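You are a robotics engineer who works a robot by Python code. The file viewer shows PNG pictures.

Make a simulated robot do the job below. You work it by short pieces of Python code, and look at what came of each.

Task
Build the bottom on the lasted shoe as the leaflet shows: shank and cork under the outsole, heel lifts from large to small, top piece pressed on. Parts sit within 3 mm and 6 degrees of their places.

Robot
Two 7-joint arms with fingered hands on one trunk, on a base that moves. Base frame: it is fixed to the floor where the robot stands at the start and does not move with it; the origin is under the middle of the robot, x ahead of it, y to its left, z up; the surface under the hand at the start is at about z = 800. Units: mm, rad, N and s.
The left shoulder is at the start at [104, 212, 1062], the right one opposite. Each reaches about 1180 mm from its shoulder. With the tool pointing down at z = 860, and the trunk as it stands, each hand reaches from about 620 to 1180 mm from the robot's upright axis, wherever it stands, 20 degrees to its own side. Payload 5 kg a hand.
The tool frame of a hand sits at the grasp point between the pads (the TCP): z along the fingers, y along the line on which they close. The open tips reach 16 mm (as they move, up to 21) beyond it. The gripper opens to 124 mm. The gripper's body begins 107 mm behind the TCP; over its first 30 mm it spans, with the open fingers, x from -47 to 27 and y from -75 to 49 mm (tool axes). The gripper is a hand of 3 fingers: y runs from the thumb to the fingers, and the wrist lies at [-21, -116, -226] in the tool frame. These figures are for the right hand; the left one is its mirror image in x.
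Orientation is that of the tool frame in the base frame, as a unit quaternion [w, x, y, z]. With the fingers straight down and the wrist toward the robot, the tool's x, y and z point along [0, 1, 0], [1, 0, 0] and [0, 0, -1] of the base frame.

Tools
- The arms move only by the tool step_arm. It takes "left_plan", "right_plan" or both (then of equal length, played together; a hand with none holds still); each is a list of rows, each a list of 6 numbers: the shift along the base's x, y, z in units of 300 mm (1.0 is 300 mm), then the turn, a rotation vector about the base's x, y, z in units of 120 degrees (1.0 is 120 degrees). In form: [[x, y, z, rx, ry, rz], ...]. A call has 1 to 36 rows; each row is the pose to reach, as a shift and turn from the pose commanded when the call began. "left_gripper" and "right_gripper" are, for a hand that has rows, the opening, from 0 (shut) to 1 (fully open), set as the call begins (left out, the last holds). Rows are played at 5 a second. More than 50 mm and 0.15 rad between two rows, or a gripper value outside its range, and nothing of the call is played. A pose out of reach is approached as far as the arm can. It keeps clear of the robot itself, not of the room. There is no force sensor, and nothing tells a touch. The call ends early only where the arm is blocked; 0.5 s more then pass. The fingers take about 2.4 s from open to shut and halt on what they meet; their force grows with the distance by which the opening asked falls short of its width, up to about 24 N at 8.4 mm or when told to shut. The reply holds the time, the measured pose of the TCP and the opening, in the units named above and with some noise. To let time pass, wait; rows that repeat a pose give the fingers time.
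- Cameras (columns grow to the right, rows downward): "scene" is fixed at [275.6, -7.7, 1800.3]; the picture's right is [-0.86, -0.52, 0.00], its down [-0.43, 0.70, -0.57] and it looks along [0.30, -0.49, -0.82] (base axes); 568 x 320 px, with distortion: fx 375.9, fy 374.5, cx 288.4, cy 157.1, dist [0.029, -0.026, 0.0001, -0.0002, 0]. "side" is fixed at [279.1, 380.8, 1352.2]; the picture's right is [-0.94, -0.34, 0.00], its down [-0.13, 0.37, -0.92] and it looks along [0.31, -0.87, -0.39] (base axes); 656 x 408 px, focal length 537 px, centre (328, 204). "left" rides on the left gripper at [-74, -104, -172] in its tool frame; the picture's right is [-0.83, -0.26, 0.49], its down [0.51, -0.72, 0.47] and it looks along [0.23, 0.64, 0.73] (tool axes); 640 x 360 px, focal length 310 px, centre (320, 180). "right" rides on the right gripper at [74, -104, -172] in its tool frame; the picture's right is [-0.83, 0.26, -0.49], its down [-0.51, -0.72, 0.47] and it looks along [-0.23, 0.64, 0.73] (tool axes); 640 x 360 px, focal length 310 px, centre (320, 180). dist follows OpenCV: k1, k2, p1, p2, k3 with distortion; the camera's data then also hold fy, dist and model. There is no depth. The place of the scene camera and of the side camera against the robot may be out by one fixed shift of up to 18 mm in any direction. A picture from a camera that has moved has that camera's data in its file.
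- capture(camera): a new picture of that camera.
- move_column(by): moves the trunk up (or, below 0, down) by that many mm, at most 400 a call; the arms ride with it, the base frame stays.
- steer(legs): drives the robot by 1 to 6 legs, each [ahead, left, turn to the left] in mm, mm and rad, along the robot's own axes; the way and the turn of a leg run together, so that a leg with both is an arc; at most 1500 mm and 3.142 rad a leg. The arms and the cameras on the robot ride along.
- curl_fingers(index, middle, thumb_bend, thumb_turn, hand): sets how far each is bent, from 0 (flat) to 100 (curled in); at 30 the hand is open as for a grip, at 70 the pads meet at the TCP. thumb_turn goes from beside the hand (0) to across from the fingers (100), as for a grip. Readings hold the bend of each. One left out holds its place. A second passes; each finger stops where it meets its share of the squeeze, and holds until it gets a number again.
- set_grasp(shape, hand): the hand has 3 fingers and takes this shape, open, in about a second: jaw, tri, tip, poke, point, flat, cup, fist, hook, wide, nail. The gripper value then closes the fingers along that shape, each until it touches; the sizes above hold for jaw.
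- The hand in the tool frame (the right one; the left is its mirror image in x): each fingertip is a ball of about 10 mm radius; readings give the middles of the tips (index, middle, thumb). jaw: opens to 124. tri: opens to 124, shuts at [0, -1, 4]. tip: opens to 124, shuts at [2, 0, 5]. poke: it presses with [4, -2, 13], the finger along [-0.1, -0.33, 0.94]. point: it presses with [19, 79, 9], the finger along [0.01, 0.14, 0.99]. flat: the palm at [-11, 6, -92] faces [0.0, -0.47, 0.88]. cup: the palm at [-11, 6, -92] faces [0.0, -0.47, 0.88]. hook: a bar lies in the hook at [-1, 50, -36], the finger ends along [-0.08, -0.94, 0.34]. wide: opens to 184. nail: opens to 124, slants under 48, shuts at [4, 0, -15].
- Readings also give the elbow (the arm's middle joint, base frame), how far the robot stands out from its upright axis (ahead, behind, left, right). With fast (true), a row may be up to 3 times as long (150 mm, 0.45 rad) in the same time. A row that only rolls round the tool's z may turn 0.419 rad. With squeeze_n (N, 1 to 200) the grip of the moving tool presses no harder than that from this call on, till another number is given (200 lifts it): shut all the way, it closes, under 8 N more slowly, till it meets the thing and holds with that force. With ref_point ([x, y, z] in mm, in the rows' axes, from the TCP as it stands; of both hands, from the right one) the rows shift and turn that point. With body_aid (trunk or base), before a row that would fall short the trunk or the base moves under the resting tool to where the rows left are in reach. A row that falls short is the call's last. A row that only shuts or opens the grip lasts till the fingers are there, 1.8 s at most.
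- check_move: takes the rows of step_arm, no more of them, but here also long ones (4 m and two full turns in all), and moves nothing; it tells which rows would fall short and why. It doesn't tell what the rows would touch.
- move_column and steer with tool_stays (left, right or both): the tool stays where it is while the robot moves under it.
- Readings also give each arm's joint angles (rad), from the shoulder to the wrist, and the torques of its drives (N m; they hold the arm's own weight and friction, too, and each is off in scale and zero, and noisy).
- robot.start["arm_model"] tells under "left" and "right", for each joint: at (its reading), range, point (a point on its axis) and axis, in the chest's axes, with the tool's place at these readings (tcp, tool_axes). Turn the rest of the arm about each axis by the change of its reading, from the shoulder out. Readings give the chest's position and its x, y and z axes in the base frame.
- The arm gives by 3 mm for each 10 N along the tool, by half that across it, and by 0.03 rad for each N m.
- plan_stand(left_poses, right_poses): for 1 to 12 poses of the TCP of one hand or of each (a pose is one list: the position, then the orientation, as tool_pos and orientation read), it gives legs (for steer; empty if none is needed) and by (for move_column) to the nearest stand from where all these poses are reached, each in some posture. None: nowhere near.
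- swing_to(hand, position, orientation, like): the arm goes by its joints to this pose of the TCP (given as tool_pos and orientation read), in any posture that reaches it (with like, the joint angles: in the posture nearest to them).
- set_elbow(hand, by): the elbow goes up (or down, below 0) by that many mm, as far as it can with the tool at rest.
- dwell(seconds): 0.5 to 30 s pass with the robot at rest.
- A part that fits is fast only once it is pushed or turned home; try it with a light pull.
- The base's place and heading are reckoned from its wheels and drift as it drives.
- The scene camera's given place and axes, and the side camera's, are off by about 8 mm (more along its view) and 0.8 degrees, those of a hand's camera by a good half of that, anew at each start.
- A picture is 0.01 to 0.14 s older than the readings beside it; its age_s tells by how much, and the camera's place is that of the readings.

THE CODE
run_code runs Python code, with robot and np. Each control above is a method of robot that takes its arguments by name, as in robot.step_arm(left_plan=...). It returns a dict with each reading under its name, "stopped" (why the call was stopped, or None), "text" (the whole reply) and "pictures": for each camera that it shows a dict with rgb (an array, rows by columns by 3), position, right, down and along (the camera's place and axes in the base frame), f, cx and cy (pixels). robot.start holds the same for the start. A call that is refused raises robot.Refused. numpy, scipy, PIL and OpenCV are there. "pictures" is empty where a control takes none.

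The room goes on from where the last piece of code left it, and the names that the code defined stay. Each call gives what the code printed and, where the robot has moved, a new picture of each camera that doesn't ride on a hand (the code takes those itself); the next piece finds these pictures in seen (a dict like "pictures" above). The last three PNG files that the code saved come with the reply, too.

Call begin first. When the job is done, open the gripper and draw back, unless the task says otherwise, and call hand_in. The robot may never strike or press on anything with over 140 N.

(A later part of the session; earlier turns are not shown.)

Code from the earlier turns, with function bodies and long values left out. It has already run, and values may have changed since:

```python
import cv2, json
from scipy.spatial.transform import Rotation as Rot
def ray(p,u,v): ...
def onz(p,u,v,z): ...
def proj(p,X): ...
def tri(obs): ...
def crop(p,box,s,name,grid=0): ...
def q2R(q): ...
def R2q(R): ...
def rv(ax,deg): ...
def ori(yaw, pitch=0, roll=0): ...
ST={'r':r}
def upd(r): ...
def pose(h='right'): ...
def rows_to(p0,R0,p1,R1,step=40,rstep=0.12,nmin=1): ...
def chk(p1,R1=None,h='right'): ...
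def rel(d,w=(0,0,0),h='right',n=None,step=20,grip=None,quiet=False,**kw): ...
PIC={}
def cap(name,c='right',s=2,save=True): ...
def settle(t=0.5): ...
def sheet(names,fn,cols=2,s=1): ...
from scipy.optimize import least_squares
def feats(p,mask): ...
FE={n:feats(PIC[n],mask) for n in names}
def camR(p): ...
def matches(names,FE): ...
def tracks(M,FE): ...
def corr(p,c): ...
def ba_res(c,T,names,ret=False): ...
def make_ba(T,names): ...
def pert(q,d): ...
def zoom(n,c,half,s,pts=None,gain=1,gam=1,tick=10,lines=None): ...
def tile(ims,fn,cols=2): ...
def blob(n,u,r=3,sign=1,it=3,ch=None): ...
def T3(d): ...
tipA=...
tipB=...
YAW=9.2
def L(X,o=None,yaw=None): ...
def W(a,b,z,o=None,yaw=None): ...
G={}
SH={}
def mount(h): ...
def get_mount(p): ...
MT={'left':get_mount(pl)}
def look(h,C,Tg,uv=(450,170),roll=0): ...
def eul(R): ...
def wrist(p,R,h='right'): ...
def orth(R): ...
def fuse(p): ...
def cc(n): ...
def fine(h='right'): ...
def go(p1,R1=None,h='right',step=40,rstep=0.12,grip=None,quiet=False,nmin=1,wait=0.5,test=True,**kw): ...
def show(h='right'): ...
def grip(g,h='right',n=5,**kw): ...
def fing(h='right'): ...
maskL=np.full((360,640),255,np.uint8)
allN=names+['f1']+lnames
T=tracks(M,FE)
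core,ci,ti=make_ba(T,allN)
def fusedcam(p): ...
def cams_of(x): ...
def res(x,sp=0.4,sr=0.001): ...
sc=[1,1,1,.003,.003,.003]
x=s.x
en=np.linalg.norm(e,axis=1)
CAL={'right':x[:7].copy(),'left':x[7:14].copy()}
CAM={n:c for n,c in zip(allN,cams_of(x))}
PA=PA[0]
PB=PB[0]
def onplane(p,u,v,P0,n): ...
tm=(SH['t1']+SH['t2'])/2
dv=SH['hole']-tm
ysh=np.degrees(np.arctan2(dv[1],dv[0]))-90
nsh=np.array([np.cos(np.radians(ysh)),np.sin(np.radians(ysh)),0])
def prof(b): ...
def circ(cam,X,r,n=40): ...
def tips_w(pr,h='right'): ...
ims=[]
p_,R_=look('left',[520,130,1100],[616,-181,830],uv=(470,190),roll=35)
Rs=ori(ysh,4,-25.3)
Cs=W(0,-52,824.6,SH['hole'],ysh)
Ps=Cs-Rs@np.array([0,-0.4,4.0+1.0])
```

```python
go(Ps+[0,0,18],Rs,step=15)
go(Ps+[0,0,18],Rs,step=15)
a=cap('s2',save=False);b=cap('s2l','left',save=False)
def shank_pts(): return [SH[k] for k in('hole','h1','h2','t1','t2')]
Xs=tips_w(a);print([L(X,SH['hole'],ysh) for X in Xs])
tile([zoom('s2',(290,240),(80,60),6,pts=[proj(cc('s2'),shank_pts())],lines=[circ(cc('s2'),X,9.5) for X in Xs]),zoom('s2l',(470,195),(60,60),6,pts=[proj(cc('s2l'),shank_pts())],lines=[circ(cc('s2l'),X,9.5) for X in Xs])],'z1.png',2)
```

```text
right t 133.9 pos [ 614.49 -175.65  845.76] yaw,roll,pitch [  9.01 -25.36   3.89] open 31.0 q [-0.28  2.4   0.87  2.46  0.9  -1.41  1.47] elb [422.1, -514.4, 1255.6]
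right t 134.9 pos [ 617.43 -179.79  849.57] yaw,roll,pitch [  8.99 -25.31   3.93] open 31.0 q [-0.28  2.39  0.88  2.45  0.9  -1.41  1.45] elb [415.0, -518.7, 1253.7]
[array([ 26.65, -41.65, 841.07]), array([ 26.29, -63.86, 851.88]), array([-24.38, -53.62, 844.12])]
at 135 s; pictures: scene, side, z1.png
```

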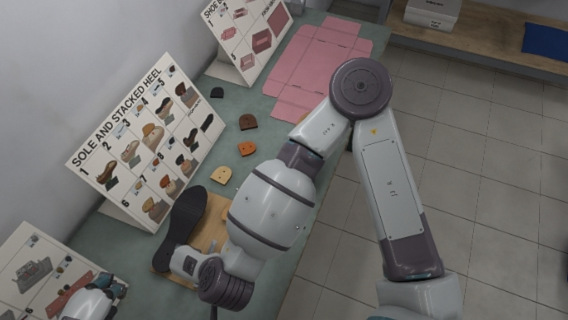

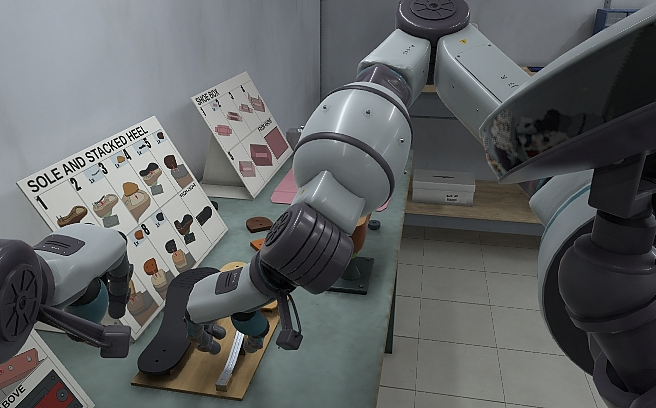

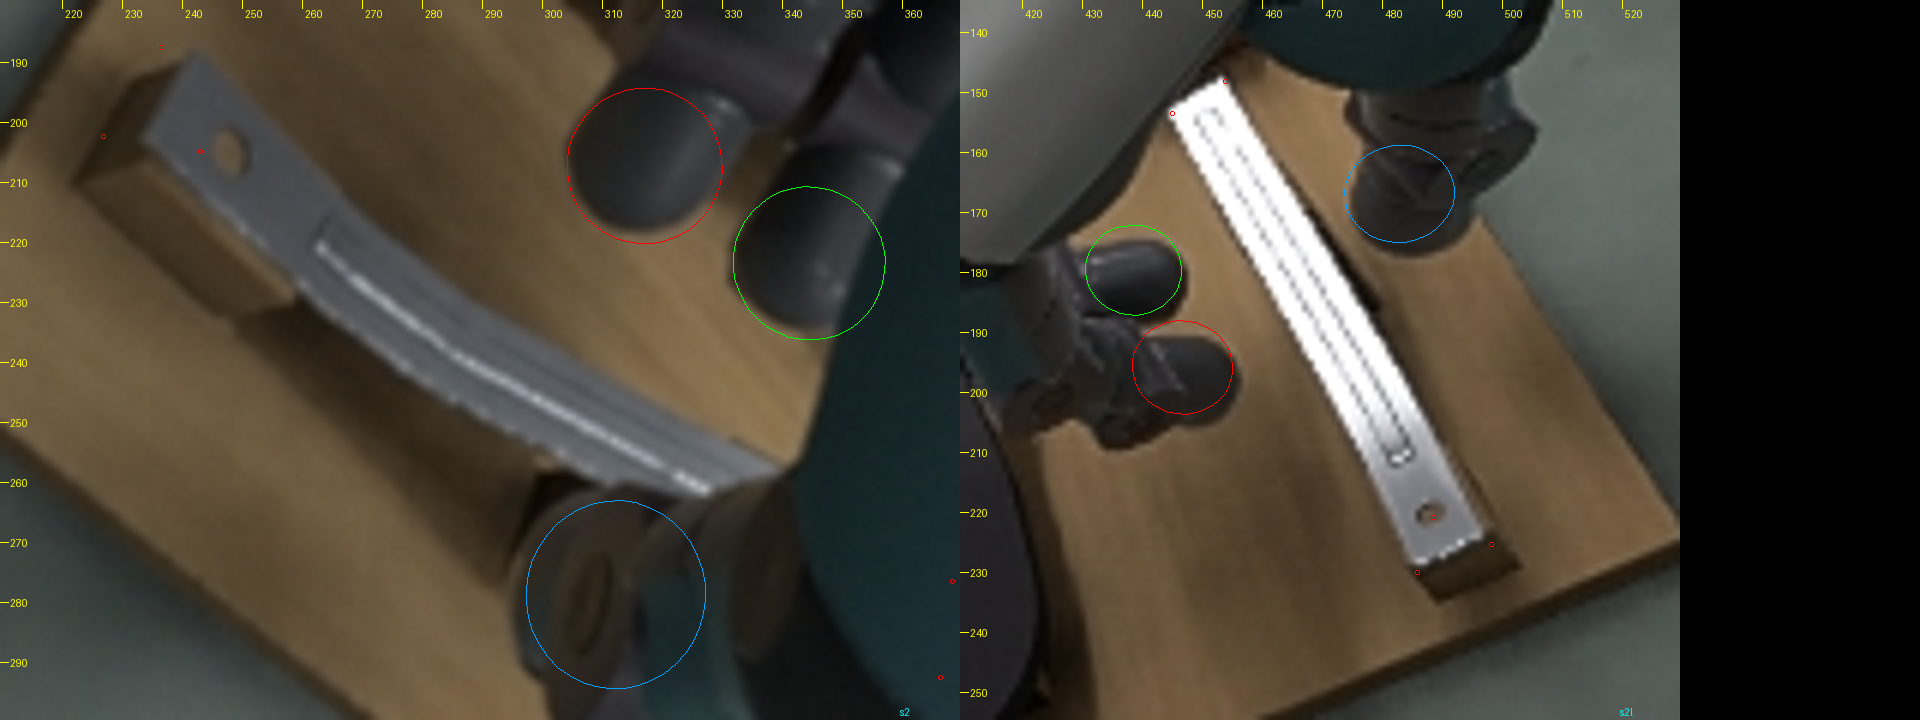

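```python
tile([zoom('s1',(205,225),(40,35),7,pts=[proj(cc('s1'),shank_pts())]),zoom('s1l',(485,215),(40,35),7,pts=[proj(cc('s1l'),shank_pts())])],'z1.png',2)
h={'s2':(248.2,205.2),'s2l':(488,220.2),'s1':blob('s1',(198,220),3,ch=[1,0,-1]),'s1l':blob('s1l',(488,220),2.5,ch=[1,0,-1]),'d6':(77,194.7),'d7':(43,242),'d8':(157.8,194.3),'d3':(176.7,47.7)}
print(h)
for ks in (list(h),['s2','s1','d6','d7','d8','d3'],['s2','s2l'],['s1','s1l'],['s1','s2']):
    X,e=T3({k:h[k] for k in ks});print(ks,X,e)
# other fixed marks: sole holes
so={}
for n,us in {'s1':[(265.5,140),(280.5,158)],'s1l':[(402,248),(400,234)],'d6':[(151.7,134),(170,145)],'d7':[(134.5,154.5),(157,166.7)],'d8':[(249.7,157),(261.5,172.3)],'d3':[(234.4,48.5),(240.3,58)],'l6':[(462.5,338),(465.5,316)]}.items():
    so[n]=[blob(n,u,2.5,-1) for u in us]
for k in (0,1): print(T3({n:so[n][k] for n in so}))
```

```text
{'s2': (248.2, 205.2), 's2l': (488, 220.2), 's1': array([197.2 , 219.92]), 's1l': array([488.  , 220.37]), 'd6': (77, 194.7), 'd7': (43, 242), 'd8': (157.8, 194.3), 'd3': (176.7, 47.7)}
['s2', 's2l', 's1', 's1l', 'd6', 'd7', 'd8', 'd3'] [ 608.42 -130.72  818.73] [1.81, 0.78, 0.8, 0.95, 0.73, 0.28, 0.57, 0.56]
['s2', 's1', 'd6', 'd7', 'd8', 'd3'] [ 608.09 -131.18  819.83] [1.01, 0.02, 0.73, 0.56, 0.53, 1.07]
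['s2', 's2l'] [ 609.2  -131.37  818.5 ] [1.24, 1.24]
['s1', 's1l'] [ 609.49 -131.94  816.64] [0.57, 0.57]
['s1', 's2'] [ 604.65 -129.31  825.19] [0.03, 0.03]
(array([ 713.24, -125.64,  826.17]), [1.4, 1.22, 0.97, 2.02, 1.32, 0.77, 6.54])
(array([ 717.66, -148.9 ,  826.35]), [1.09, 0.57, 0.37, 0.24, 0.26, 0.25, 0.49])
at 135 s; pictures: z1.png
```

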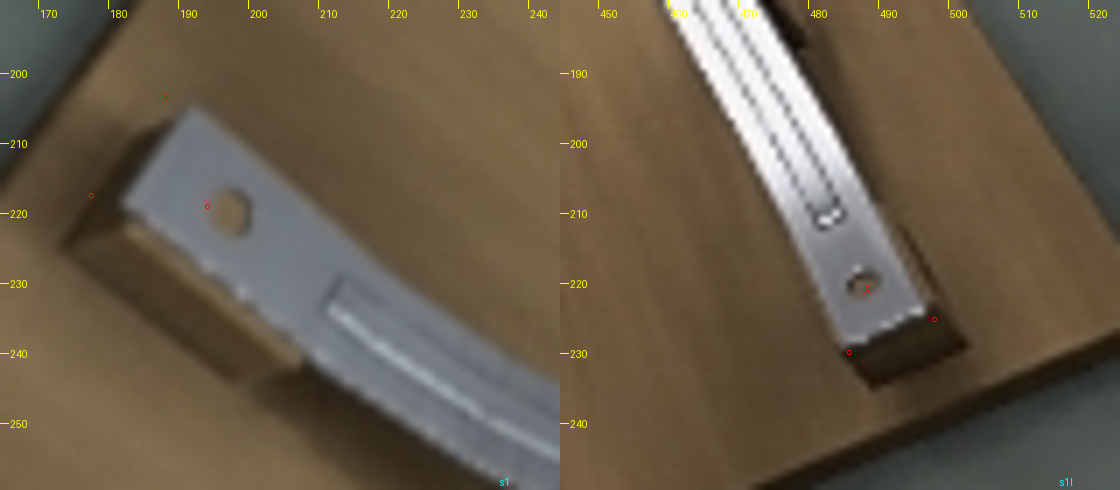

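```python
def build_map(T,X,en,ti):
    D=[];P=[]
    look_={n:{(round(u[0],4),round(u[1],4)):i for i,u in enumerate(FE[n][0])} for n in FE}
    for k,t in enumerate(T):
        if np.median(en[ti==k])>0.6: continue
        ds=[ray(CAM[o[0]],o[1],o[2])[1] for o in t];ds=np.array(ds)
        if (ds@ds.T).min()>np.cos(np.radians(12)): continue
        for n,u,v in t:
            D.append(FE[n][1][look_[n][(round(u,4),round(v,4))]]);P.append(X[k])
    return np.array(D),np.array(P)
MD,MP=build_map(T,X if X.ndim==2 else core(cams_of(x))[1],en,ti);print(MD.shape)
maskR=np.full((360,640),255,np.uint8)
cv2.fillPoly(maskR,[np.array([(285,360),(285,260),(295,200),(335,125),(390,75),(440,70),(520,100),(640,110),(640,360)],np.int32)],0)
def refine(n,extra=None,verbose=True,store=True):
    p=PIC[n];CAM.pop(n,None);q=cc(n)
    uv,D=feats(p,maskR if p['cam']=='right' else maskL)
    pr=proj(q,MP);U=[];Xw=[]
    for i in range(len(uv)):
        near=np.where(np.linalg.norm(pr-uv[i],axis=1)<6)[0]
        if len(near)==0: continue
        dd=np.linalg.norm(MD[near]-D[i],axis=1);j=dd.argmin()
        if dd[j]<230: U.append(uv[i]);Xw.append(MP[near[j]])
    w=[1]*len(U)
    for X_,u in (extra or []): U.append(u);Xw.append(X_);w.append(2.5)
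    U=np.array(U).reshape(-1,2);Xw=np.array(Xw).reshape(-1,3);w=np.array(w)[:,None]
    def rs(d):
        e=proj(pert(q,d),Xw)-U;en=np.linalg.norm(e,axis=1,keepdims=True)+1e-9
        return np.r_[(w*e/en*np.sqrt(np.log1p((en/0.6)**2))).ravel(),d[:3]/1.0,d[3:]/0.002]
    d=least_squares(rs,np.zeros(6),x_scale=sc).x;q2=pert(q,d)
    if verbose and len(U): print(n,'n',len(U),'d',d[:3],np.degrees(d[3:]),'res',np.median(np.linalg.norm(proj(q,Xw)-U,axis=1)).round(2),'->',np.median(np.linalg.norm(proj(q2,Xw)-U,axis=1)).round(2))
    if store: CAM[n]=q2
    return d
for n in ['s1','s2','s1l','s2l']: refine(n)
for ks in (list(h),['s2','s2l'],['s1','s1l']):
    X,e=T3({k:h[k] for k in ks});print(ks,X,e)
```

```text
(4154, 128)
s1 n 16 d [-0.47  0.7  -0.58] [0.   0.03 0.03] res 1.1 -> 0.25
s2 n 21 d [-0.08  0.51 -1.1 ] [0.03 0.1  0.03] res 2.03 -> 0.4
s1l n 23 d [-0.28  0.08 -0.19] [-0.02  0.04 -0.02] res 1.34 -> 1.02
s2l n 29 d [-0.37  0.19 -0.23] [-0.03  0.03 -0.01] res 0.89 -> 0.97
['s2', 's2l', 's1', 's1l', 'd6', 'd7', 'd8', 'd3'] [ 608.21 -130.46  818.19] [1.0, 0.42, 0.28, 0.53, 0.38, 0.31, 0.28, 0.47]
['s2', 's2l'] [ 608.2 -130.5  818.6] [0.7, 0.7]
['s1', 's1l'] [ 608.39 -130.87  817.34] [0.27, 0.27]
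at 135 s; pictures: none, as the robot has not moved
```

```python
SH['hole']=T3(h)[0]
dv=SH['hole']-tm;ysh=np.degrees(np.arctan2(dv[1],dv[0]))-90;print('shank yaw',ysh)
nsh=np.array([np.cos(np.radians(ysh)),np.sin(np.radians(ysh)),0])
for u in [(241.7,188),(270,216),(290,231),(315,245.3),(340,258)]: print('far',L(onplane(cc('s2'),*u,SH['hole']+6.5*nsh,nsh),SH['hole'],ysh))
for u in [(233,202.5),(258,227.5),(280,243),(300,255),(311,260.5)]: print('near',L(onplane(cc('s2'),*u,SH['hole']-6.5*nsh,nsh),SH['hole'],ysh))
def true_pose(n):
    q=cc(n);c=CAL[q['cam']];Rn=camR(q)@Rot.from_rotvec(c[3:6]).as_matrix().T;pn=q['position']-Rn@c[:3]
    Rt=Rn@MT[q['cam']][1].T;return pn-Rt@MT[q['cam']][0],Rt
print(true_pose('s2')[0],fuse(PIC['s2'])[0])
```

```text
shank yaw 8.991788874131771
far [  6.5    9.57 818.99]
far [  6.5  -19.63 819.36]
far [  6.5  -38.13 823.33]
far [  6.5  -58.11 832.03]
far [  6.5  -77.19 842.33]
near [ -6.5   10.01 819.23]
near [ -6.5  -15.25 818.27]
near [ -6.5  -34.01 822.57]
near [ -6.5  -49.97 828.4 ]
near [ -6.5  -57.84 832.58]
[ 617.21 -179.15  848.18] [ 617.43 -179.79  849.57]
at 135 s; pictures: none, as the robot has not moved
```

```python
Cs=W(0,-52,827.6,SH['hole'],ysh);Ps=Cs-Rs@np.array([0,-0.4,4.2+1.0]);print(Ps)
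off=np.array([-0.2,0.6,-1.4])
def servo(P,R=None,h='right',tol=0.7,it=4,step=8,gain=1.0,rtol=0.35,verbose=True):
    for i in range(it):
        p0,R0=fine(h);d=np.array(P)-p0
        w=np.zeros(3) if R is None else np.degrees(Rot.from_matrix(R@R0.T).as_rotvec())
        if verbose: print(' err',d,w)
        if np.abs(d).max()<tol and np.abs(w).max()<rtol: return
        rel(d*gain,w*gain if np.abs(w).max()>=rtol*0.6 else (0,0,0),h=h,step=step,quiet=True);settle(0.5)
    p0,R0=fine(h)
    if verbose: print(' err',np.array(P)-p0)
servo(Ps-off+[0,0,3],Rs,it=2)
servo(Ps-off,Rs,it=3)
a=cap('s3',save=False);b=cap('s3l','left',save=False);refine('s3');refine('s3l')
def tips_t(n,h='right'):
    t,Rt=true_pose(n);return t+np.array(PIC[n]['read'][h+'_fingertips'])@Rt.T
Xs=tips_t('s3');print([L(X,SH['hole'],ysh) for X in Xs])
tile([zoom('s3',(300,225),(80,60),6,pts=[proj(cc('s3'),shank_pts())],lines=[circ(cc('s3'),X,9.5) for X in Xs]),zoom('s3l',(470,195),(60,60),6,pts=[proj(cc('s3l'),shank_pts())],lines=[circ(cc('s3l'),X,9.5) for X in Xs])],'z1.png',2)
```

```text
[ 616.03 -179.61  832.32]
 err [ -1.2   -0.42 -12.86] [ 0.02 -0.06 -0.12]
 err [1.32 0.13 2.48] [ 0.06 -0.21 -0.21]
 err [-0.08  0.06  0.77]
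 err [-0.08  0.06 -2.23] [-0.23  0.27  0.35]
 err [ 0.56  0.07 -0.1 ] [ 0.47  0.1  -0.13]
 err [-0.16  0.81 -0.64] [-0.16  0.04  0.17]
 err [ 0.2  -1.44 -0.62]
s3 n 20 d [-0.06  0.1  -0.53] [-0.01  0.04  0.  ] res 0.94 -> 0.37
s3l n 25 d [-0.43  0.24 -0.33] [-0.03  0.03 -0.02] res 1.23 -> 1.08
[array([ 25.52, -39.99, 825.29]), array([ 25.  , -62.24, 836.01]), array([-25.59, -51.62, 828.26])]
at 141 s; pictures: scene, side, z1.png
```

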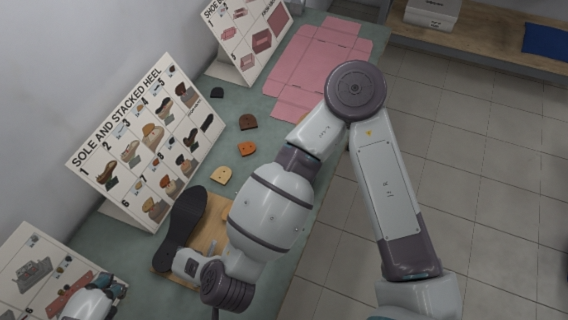

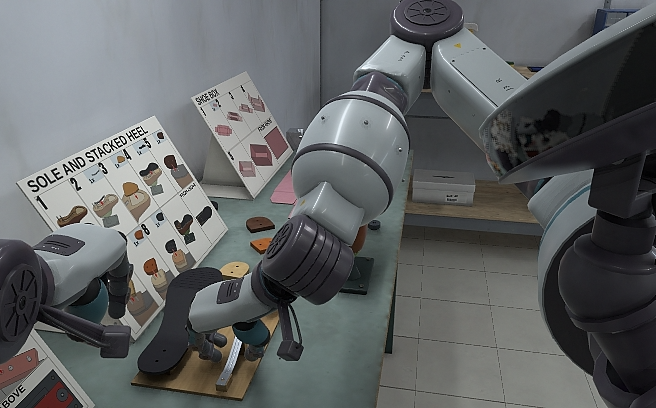

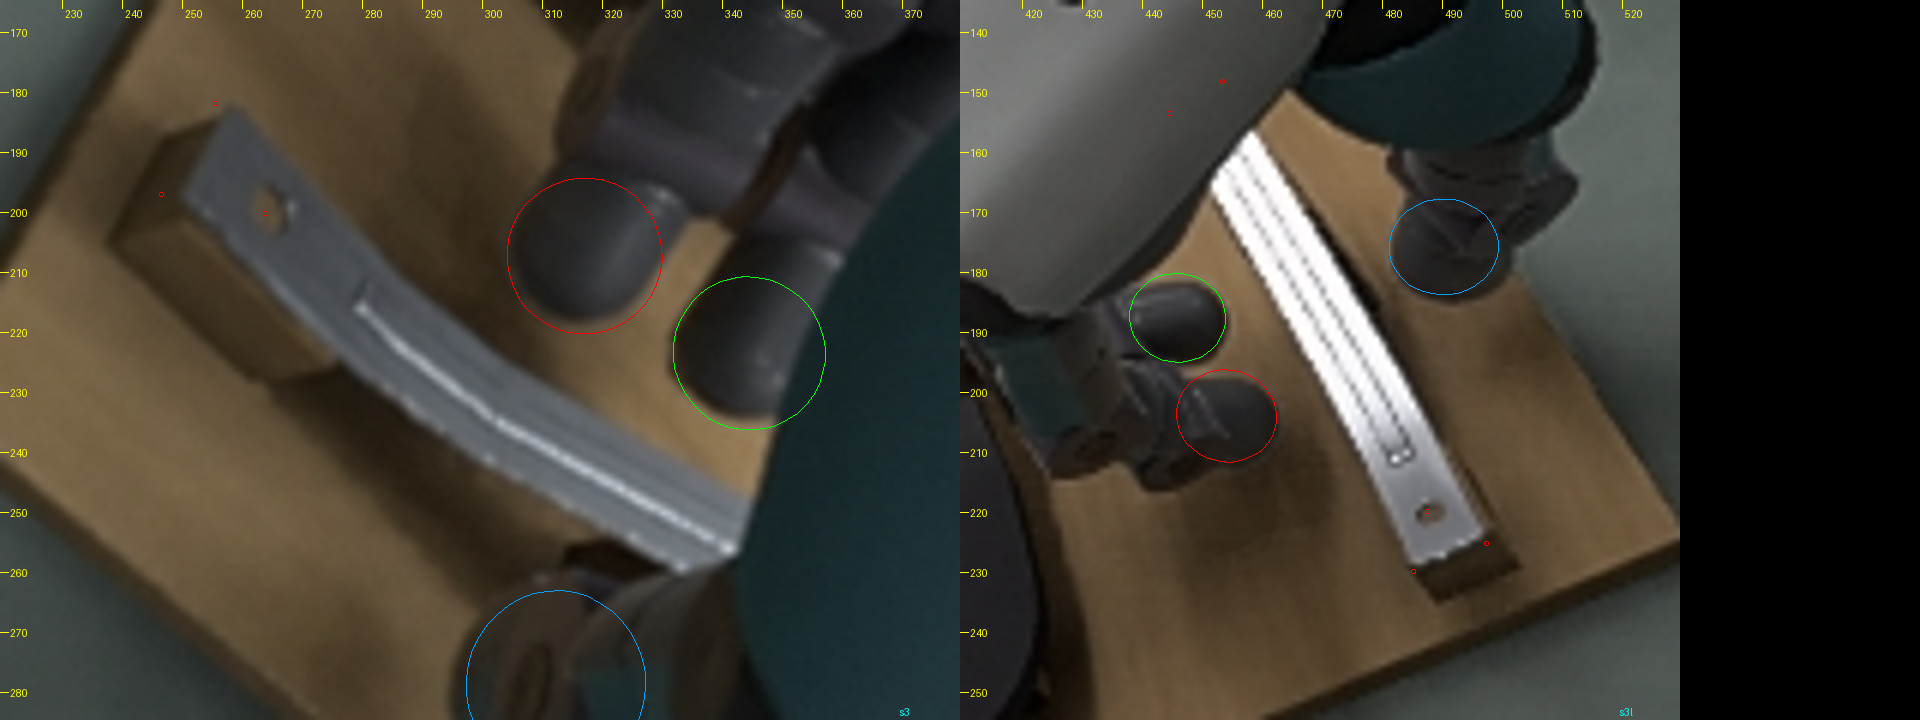

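```python
rel([0,0,-1.5],quiet=True);settle(0.5);show()
grip(0.0,n=10,squeeze_n=7);fing()
settle(0.6);fing()
a=cap('s4',save=False);b=cap('s4l','left',save=False);refine('s4');refine('s4l')
Xs=tips_t('s4');print([L(X,SH['hole'],ysh) for X in Xs])
tile([zoom('s4',(300,225),(80,60),6,pts=[proj(cc('s4'),shank_pts())],lines=[circ(cc('s4'),X,9.5) for X in Xs]),zoom('s4l',(470,195),(60,60),6,pts=[proj(cc('s4l'),shank_pts())],lines=[circ(cc('s4l'),X,9.5) for X in Xs])],'z1.png',2)
```

```text
right t 142.4 pos [ 616.31 -180.01  832.75] yaw,roll,pitch [  8.75 -25.04   4.02] open 31.0 q [-0.31  2.4   0.86  2.45  0.86 -1.41  1.48] elb [421.1, -514.4, 1246.1]
open 7.0 bend [68.0, 68.0, 66.0, 100.0] tips [[11.9, 10.9, 5.3], [-12.3, 13.1, 4.7], [0.4, -17.1, 4.3]]
open 7.1 bend [68.0, 68.0, 66.0, 100.0] tips [[11.9, 10.9, 5.3], [-12.3, 13.1, 4.7], [0.4, -17.1, 4.3]]
s4 n 28 d [-0.2   0.38 -0.29] [-0.01  0.01  0.01] res 0.61 -> 0.39
s4l n 32 d [-0.35  0.2  -0.13] [-0.02  0.01 -0.02] res 1.09 -> 0.99
[array([ 11.39, -40.98, 823.29]), array([ 13.46, -62.59, 834.22]), array([-16.65, -51.7 , 827.29])]
at 146 s; pictures: scene, side, z1.png
```

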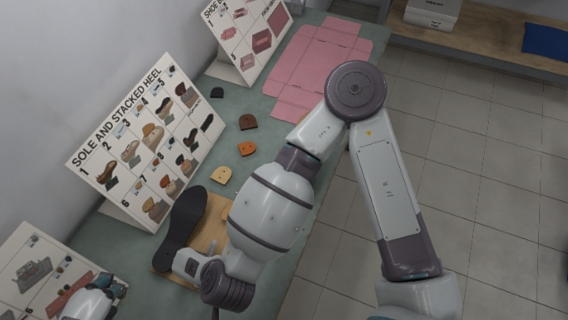

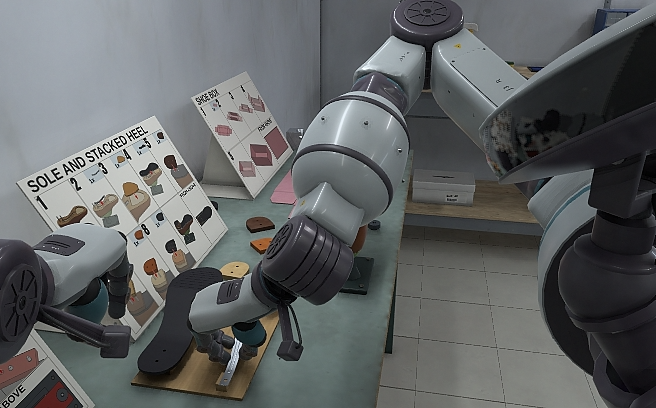

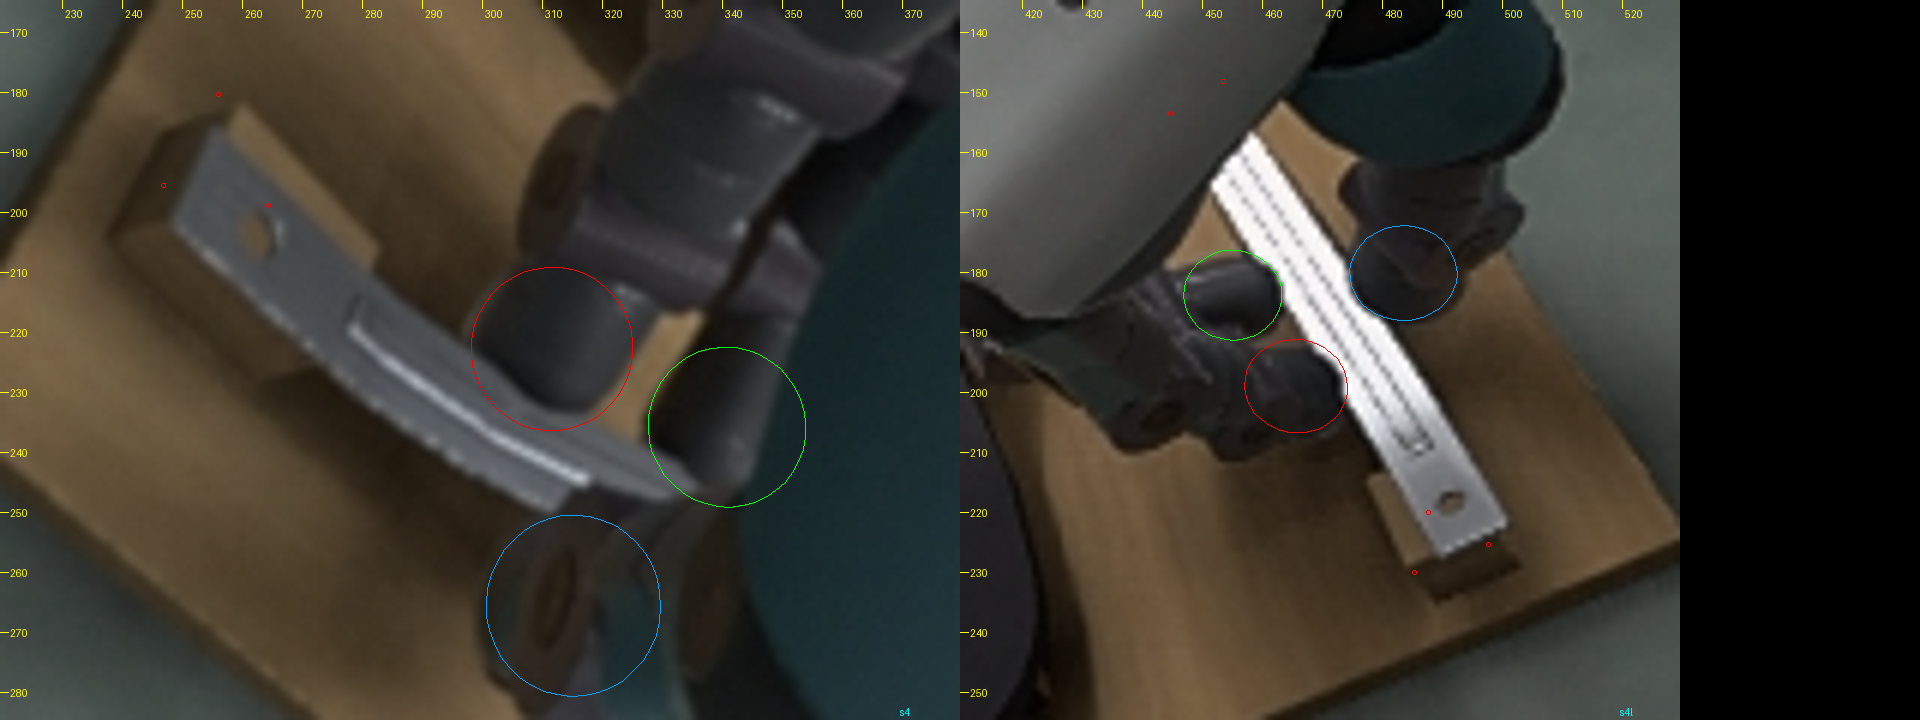

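```python
rel([0,0,40],step=8,quiet=True);settle(0.5);show();fing()
a=cap('s5',save=False);b=cap('s5l','left',save=False);refine('s5');refine('s5l')
Xs=tips_t('s5')
tile([zoom('s5',(300,225),(80,60),6),zoom('s5l',(460,180),(60,60),6)],'z1.png',2)
```

```text
right t 148.1 pos [ 617.32 -178.63  873.08] yaw,roll,pitch [  8.69 -25.25   4.08] open 7.5 q [-0.23  2.38  0.9   2.45  0.96 -1.4   1.43] elb [406.0, -520.3, 1266.8]
open 7.5 bend [68.0, 68.0, 66.0, 100.0] tips [[11.9, 10.9, 5.3], [-12.3, 13.1, 4.7], [1.3, -16.7, 2.9]]
s5 n 22 d [-0.25  0.62 -0.73] [0.04 0.06 0.03] res 1.47 -> 0.48
s5l n 26 d [-0.28  0.09 -0.12] [-0.03  0.02  0.  ] res 0.85 -> 0.9
at 148 s; pictures: scene, side, z1.png
```

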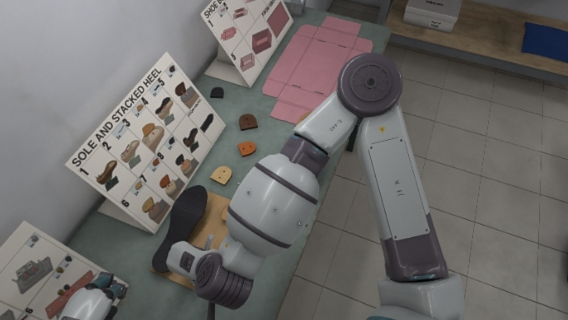

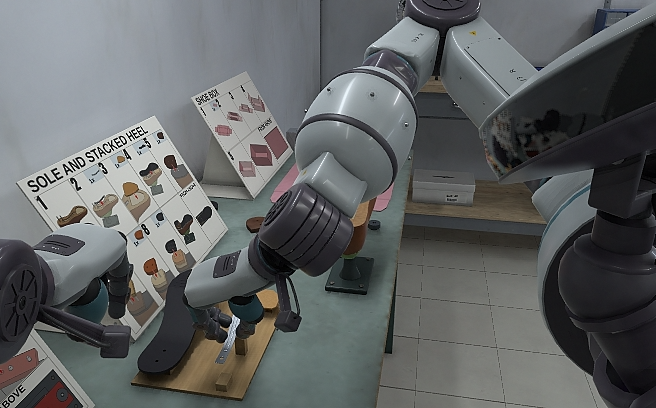

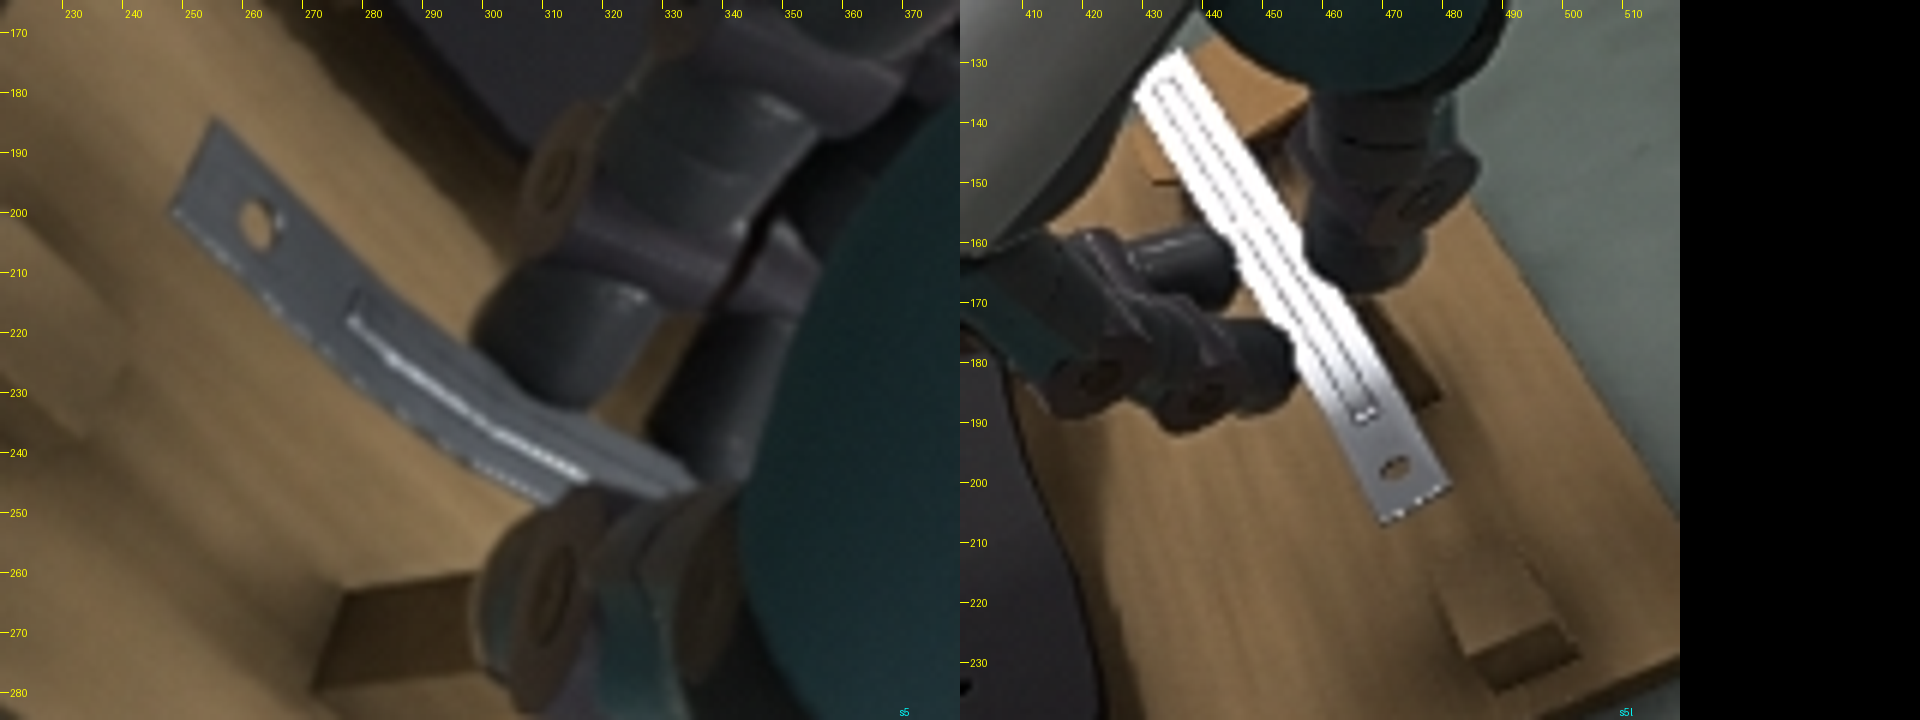

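```python
Rsh=ori(YAW+3,4,-25.3)
go([615,-260,1040],Rsh,step=30,quiet=True)
go([540,-527,1060],Rsh,step=30)
go([540,-527,1028],Rsh,step=15);fing()
for C,Tg,roll in [([430,-200,1060],[533,-490,985],30),([380,-250,1040],[533,-490,985],25),([320,-320,1030],[533,-490,985],25),([290,-400,1030],[533,-490,985],25),([560,-180,1080],[533,-490,985],30)]:
    p_,R_=look('left',C,Tg,uv=(470,180),roll=roll);print(p_,eul(R_),'wrist',wrist(p_,R_,'left'));print(chk(p_,R_,'left'))
```

```text
right t 153.5 pos [ 542.54 -526.38 1060.22] yaw,roll,pitch [ 12.22 -25.73   4.09] open 7.5 q [ 0.32  1.41  1.03  2.28  1.28 -1.61  0.11] elb [105.1, -689.7, 1001.5]
right t 155.1 pos [ 540.75 -528.05 1027.25] yaw,roll,pitch [ 12.29 -25.23   3.88] open 7.5 q [ 0.3   1.35  1.    2.31  1.24 -1.59  0.1 ] elb [96.3, -685.8, 976.2]
open 7.5 bend [68.0, 68.0, 66.0, 100.0] tips [[11.9, 10.9, 5.3], [-12.3, 13.1, 4.7], [1.3, -16.7, 2.9]]
[ 588.6  -338.6  1025.61] [-61.79   1.2   48.37] wrist [ 489.65 -112.55 1089.48]
every row is in reach
left fingertips at the last pose, as now bent (base frame): [[587.0, -356.0, 1035.0], [608.0, -344.0, 1035.0], [584.0, -332.0, 1012.0]]
[ 565.92 -349.   1005.64] [-47.8   -4.06  50.31] wrist [ 417.76 -148.59 1059.08]
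every row is in reach
left fingertips at the last pose, as now bent (base frame): [[569.0, -365.0, 1017.0], [586.0, -349.0, 1014.0], [559.0, -345.0, 991.0]]
[ 528.64 -354.03 1000.65] [-29.03  -4.32  51.85] wrist [ 322.51 -211.51 1047.29]
every row is in reach
left fingertips at the last pose, as now bent (base frame): [[536.0, -368.0, 1012.0], [547.0, -347.0, 1009.0], [520.0, -352.0, 986.0]]
[ 498.55 -366.81  999.12] [-10.72  -4.25  51.38] wrist [ 258.51 -296.25 1047.84]
every row is in reach
left fingertips at the last pose, as now bent (base frame): [[510.0, -377.0, 1010.0], [514.0, -354.0, 1008.0], [490.0, -367.0, 985.0]]
[ 646.94 -369.68 1035.16] [-86.4    1.69  45.12] wrist [ 650.42 -126.99 1113.01]
every row is in reach
left fingertips at the last pose, as now bent (base frame): [[638.0, -386.0, 1044.0], [662.0, -384.0, 1044.0], [646.0, -361.0, 1022.0]]
at 155 s; pictures: scene, side
```

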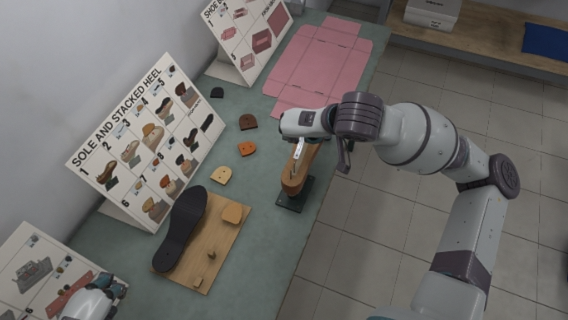

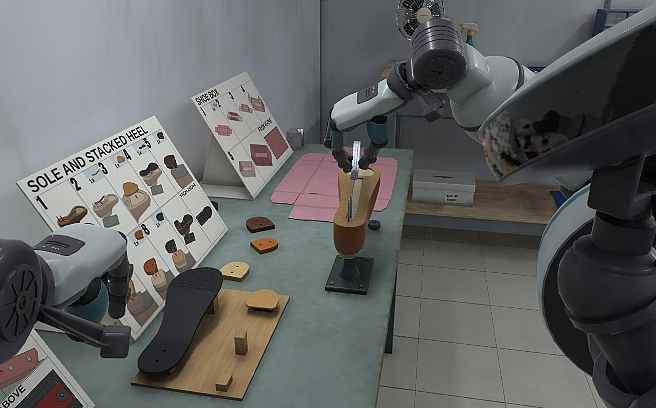

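```python
def goL(p1,R1,parts=2,zmin=960,wait=0.6):
    p0,R0=fine('left');w=Rot.from_matrix(R1@R0.T).as_rotvec()
    for k in range(1,parts+1):
        go(p0+(np.array(p1)-p0)*k/parts,Rot.from_rotvec(w*k/parts).as_matrix()@R0,h='left',quiet=True,wait=0)
        z=ST['r']['left_elbow'][2]
        if z<zmin:
            upd(robot.set_elbow(hand='left',by=float(zmin+40-z)));print('elbow',z,'->',ST['r']['left_elbow'])
    settle(wait);show('left')
OB1=look('left',[470,-190,1070],[533,-490,985],uv=(470,180),roll=30)
goL(*OB1,parts=3)
cap('s6',save=False);cap('s6l','left');refine('s6');refine('s6l');show()
tile([zoom('s6',(270,250),(90,75),5,pts=[proj(cc('s6'),[PA,PB])],gain=1.3),zoom('s6l',(465,165),(60,75),5,pts=[proj(cc('s6l'),[PA,PB]),proj(cc('s6l'),[G[k] for k in('g1','g2','g3','g4')])],gain=1.3)],'z1.png',2)
```

```text
elbow 952.8 -> [537.5, 418.4, 989.0]
elbow 932.3 -> [570.3, 318.3, 1002.7]
left t 161.3 pos [ 606.9  -347.34 1028.55] yaw,roll,pitch [-69.41   1.33  46.78] open 11.9 q [ 2.1   0.3  -1.35  2.04  0.51 -0.61  0.98] elb [570.3, 318.3, 1002.7]
s6 n 232 d [0.2  0.06 0.15] [-0.02 -0.08  0.09] res 0.94 -> 0.37
s6l n 83 d [-0.17  0.06 -0.04] [-0.01 -0.01 -0.03] res 0.4 -> 0.33
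right t 161.3 pos [ 540.79 -528.63 1026.95] yaw,roll,pitch [ 12.29 -25.23   3.88] open 7.5 q [ 0.29  1.35  1.    2.31  1.24 -1.59  0.1 ] elb [97.8, -685.1, 975.6]
at 161 s; pictures: scene, side, s6l.png, z1.png
```

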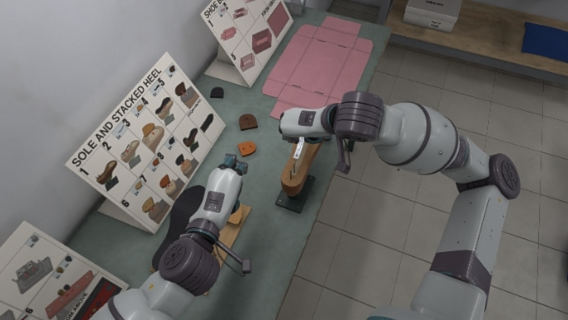

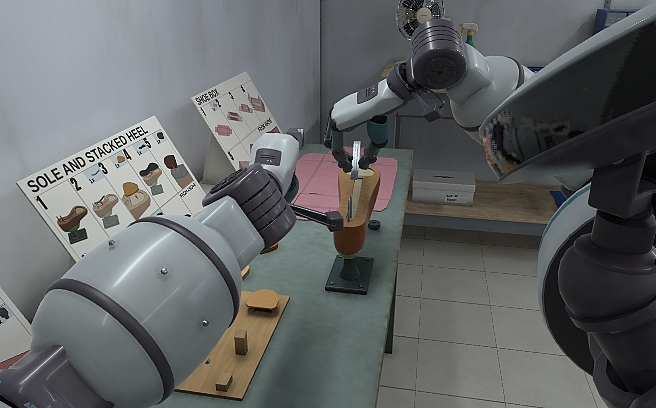

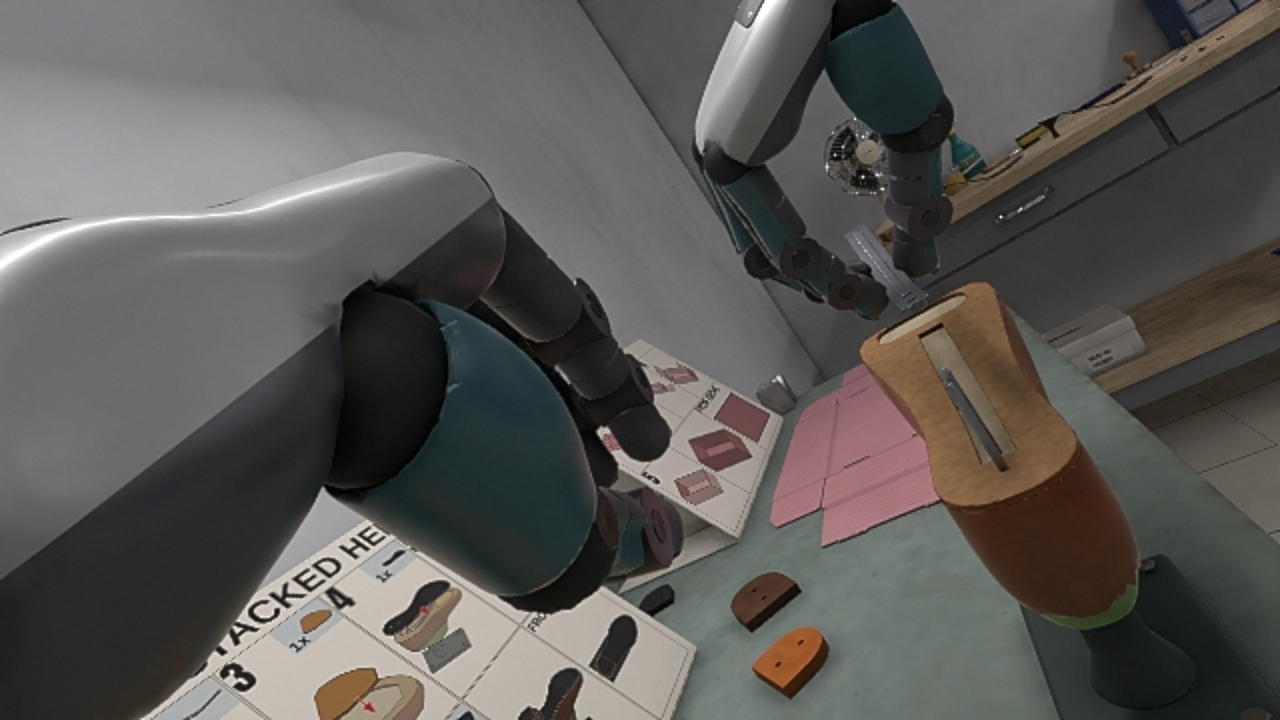

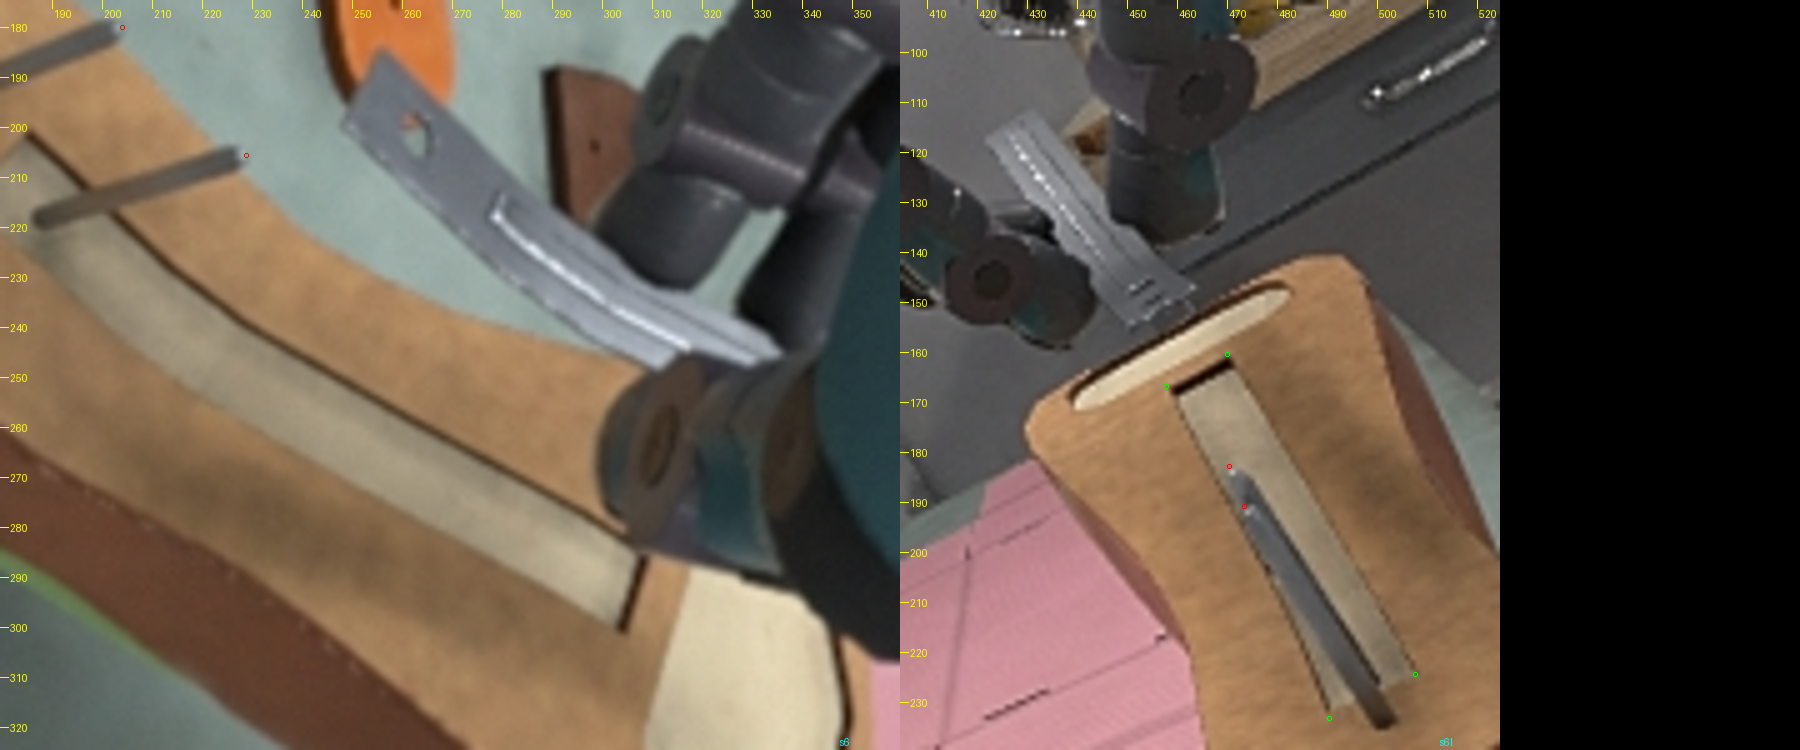

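```python
OB2=look('left',[540,-200,1150],[533,-490,990],uv=(470,180),roll=30)
goL(*OB2,parts=1);cap('s7l','left',save=False);refine('s7l');cap('s7',save=False);refine('s7')
OB3=look('left',[340,-290,1060],[533,-495,985],uv=(470,180),roll=25)
goL(*OB3,parts=3);cap('s8l','left');refine('s8l');cap('s8',save=False);refine('s8')
ims=[]
for n in ('s6l','s7l','s8l'):
    c=proj(cc(n),[535,-500,1005]);ims.append(zoom(n,c,(50,45),8,pts=[proj(cc(n),[PA,PB]),proj(cc(n),[G[k] for k in('g1','g2','g3','g4')])],gain=1.5))
ims.append(zoom('s8',(250,200),(50,45),8,pts=[proj(cc('s8'),[PA,PB])],gain=1.3))
tile(ims,'z1.png',2)
```

```text
left t 163.7 pos [ 636.6  -366.56 1069.07] yaw,roll,pitch [-83.47   3.4   32.91] open 11.9 q [ 2.5   0.24 -1.57  1.75  1.65 -0.38  0.14] elb [562.5, 289.9, 1178.0]
s7l n 79 d [0.63 0.01 0.54] [-0.   -0.08  0.05] res 1.36 -> 0.42
s7 n 241 d [0.16 0.13 0.19] [-0.01 -0.07  0.09] res 0.93 -> 0.38
left t 168.3 pos [ 541.75 -351.55 1012.45] yaw,roll,pitch [-36.92  -3.16  46.51] open 11.9 q [ 2.13  0.03 -1.44  2.22  0.12 -1.55  1.46] elb [586.2, 190.4, 1009.4]
s8l n 44 d [ 0.82  0.19 -0.29] [0.02 0.05 0.05] res 0.75 -> 0.42
s8 n 224 d [0.23 0.08 0.17] [-0.02 -0.07  0.1 ] res 0.98 -> 0.39
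at 168 s; pictures: scene, side, s8l.png, z1.png
```

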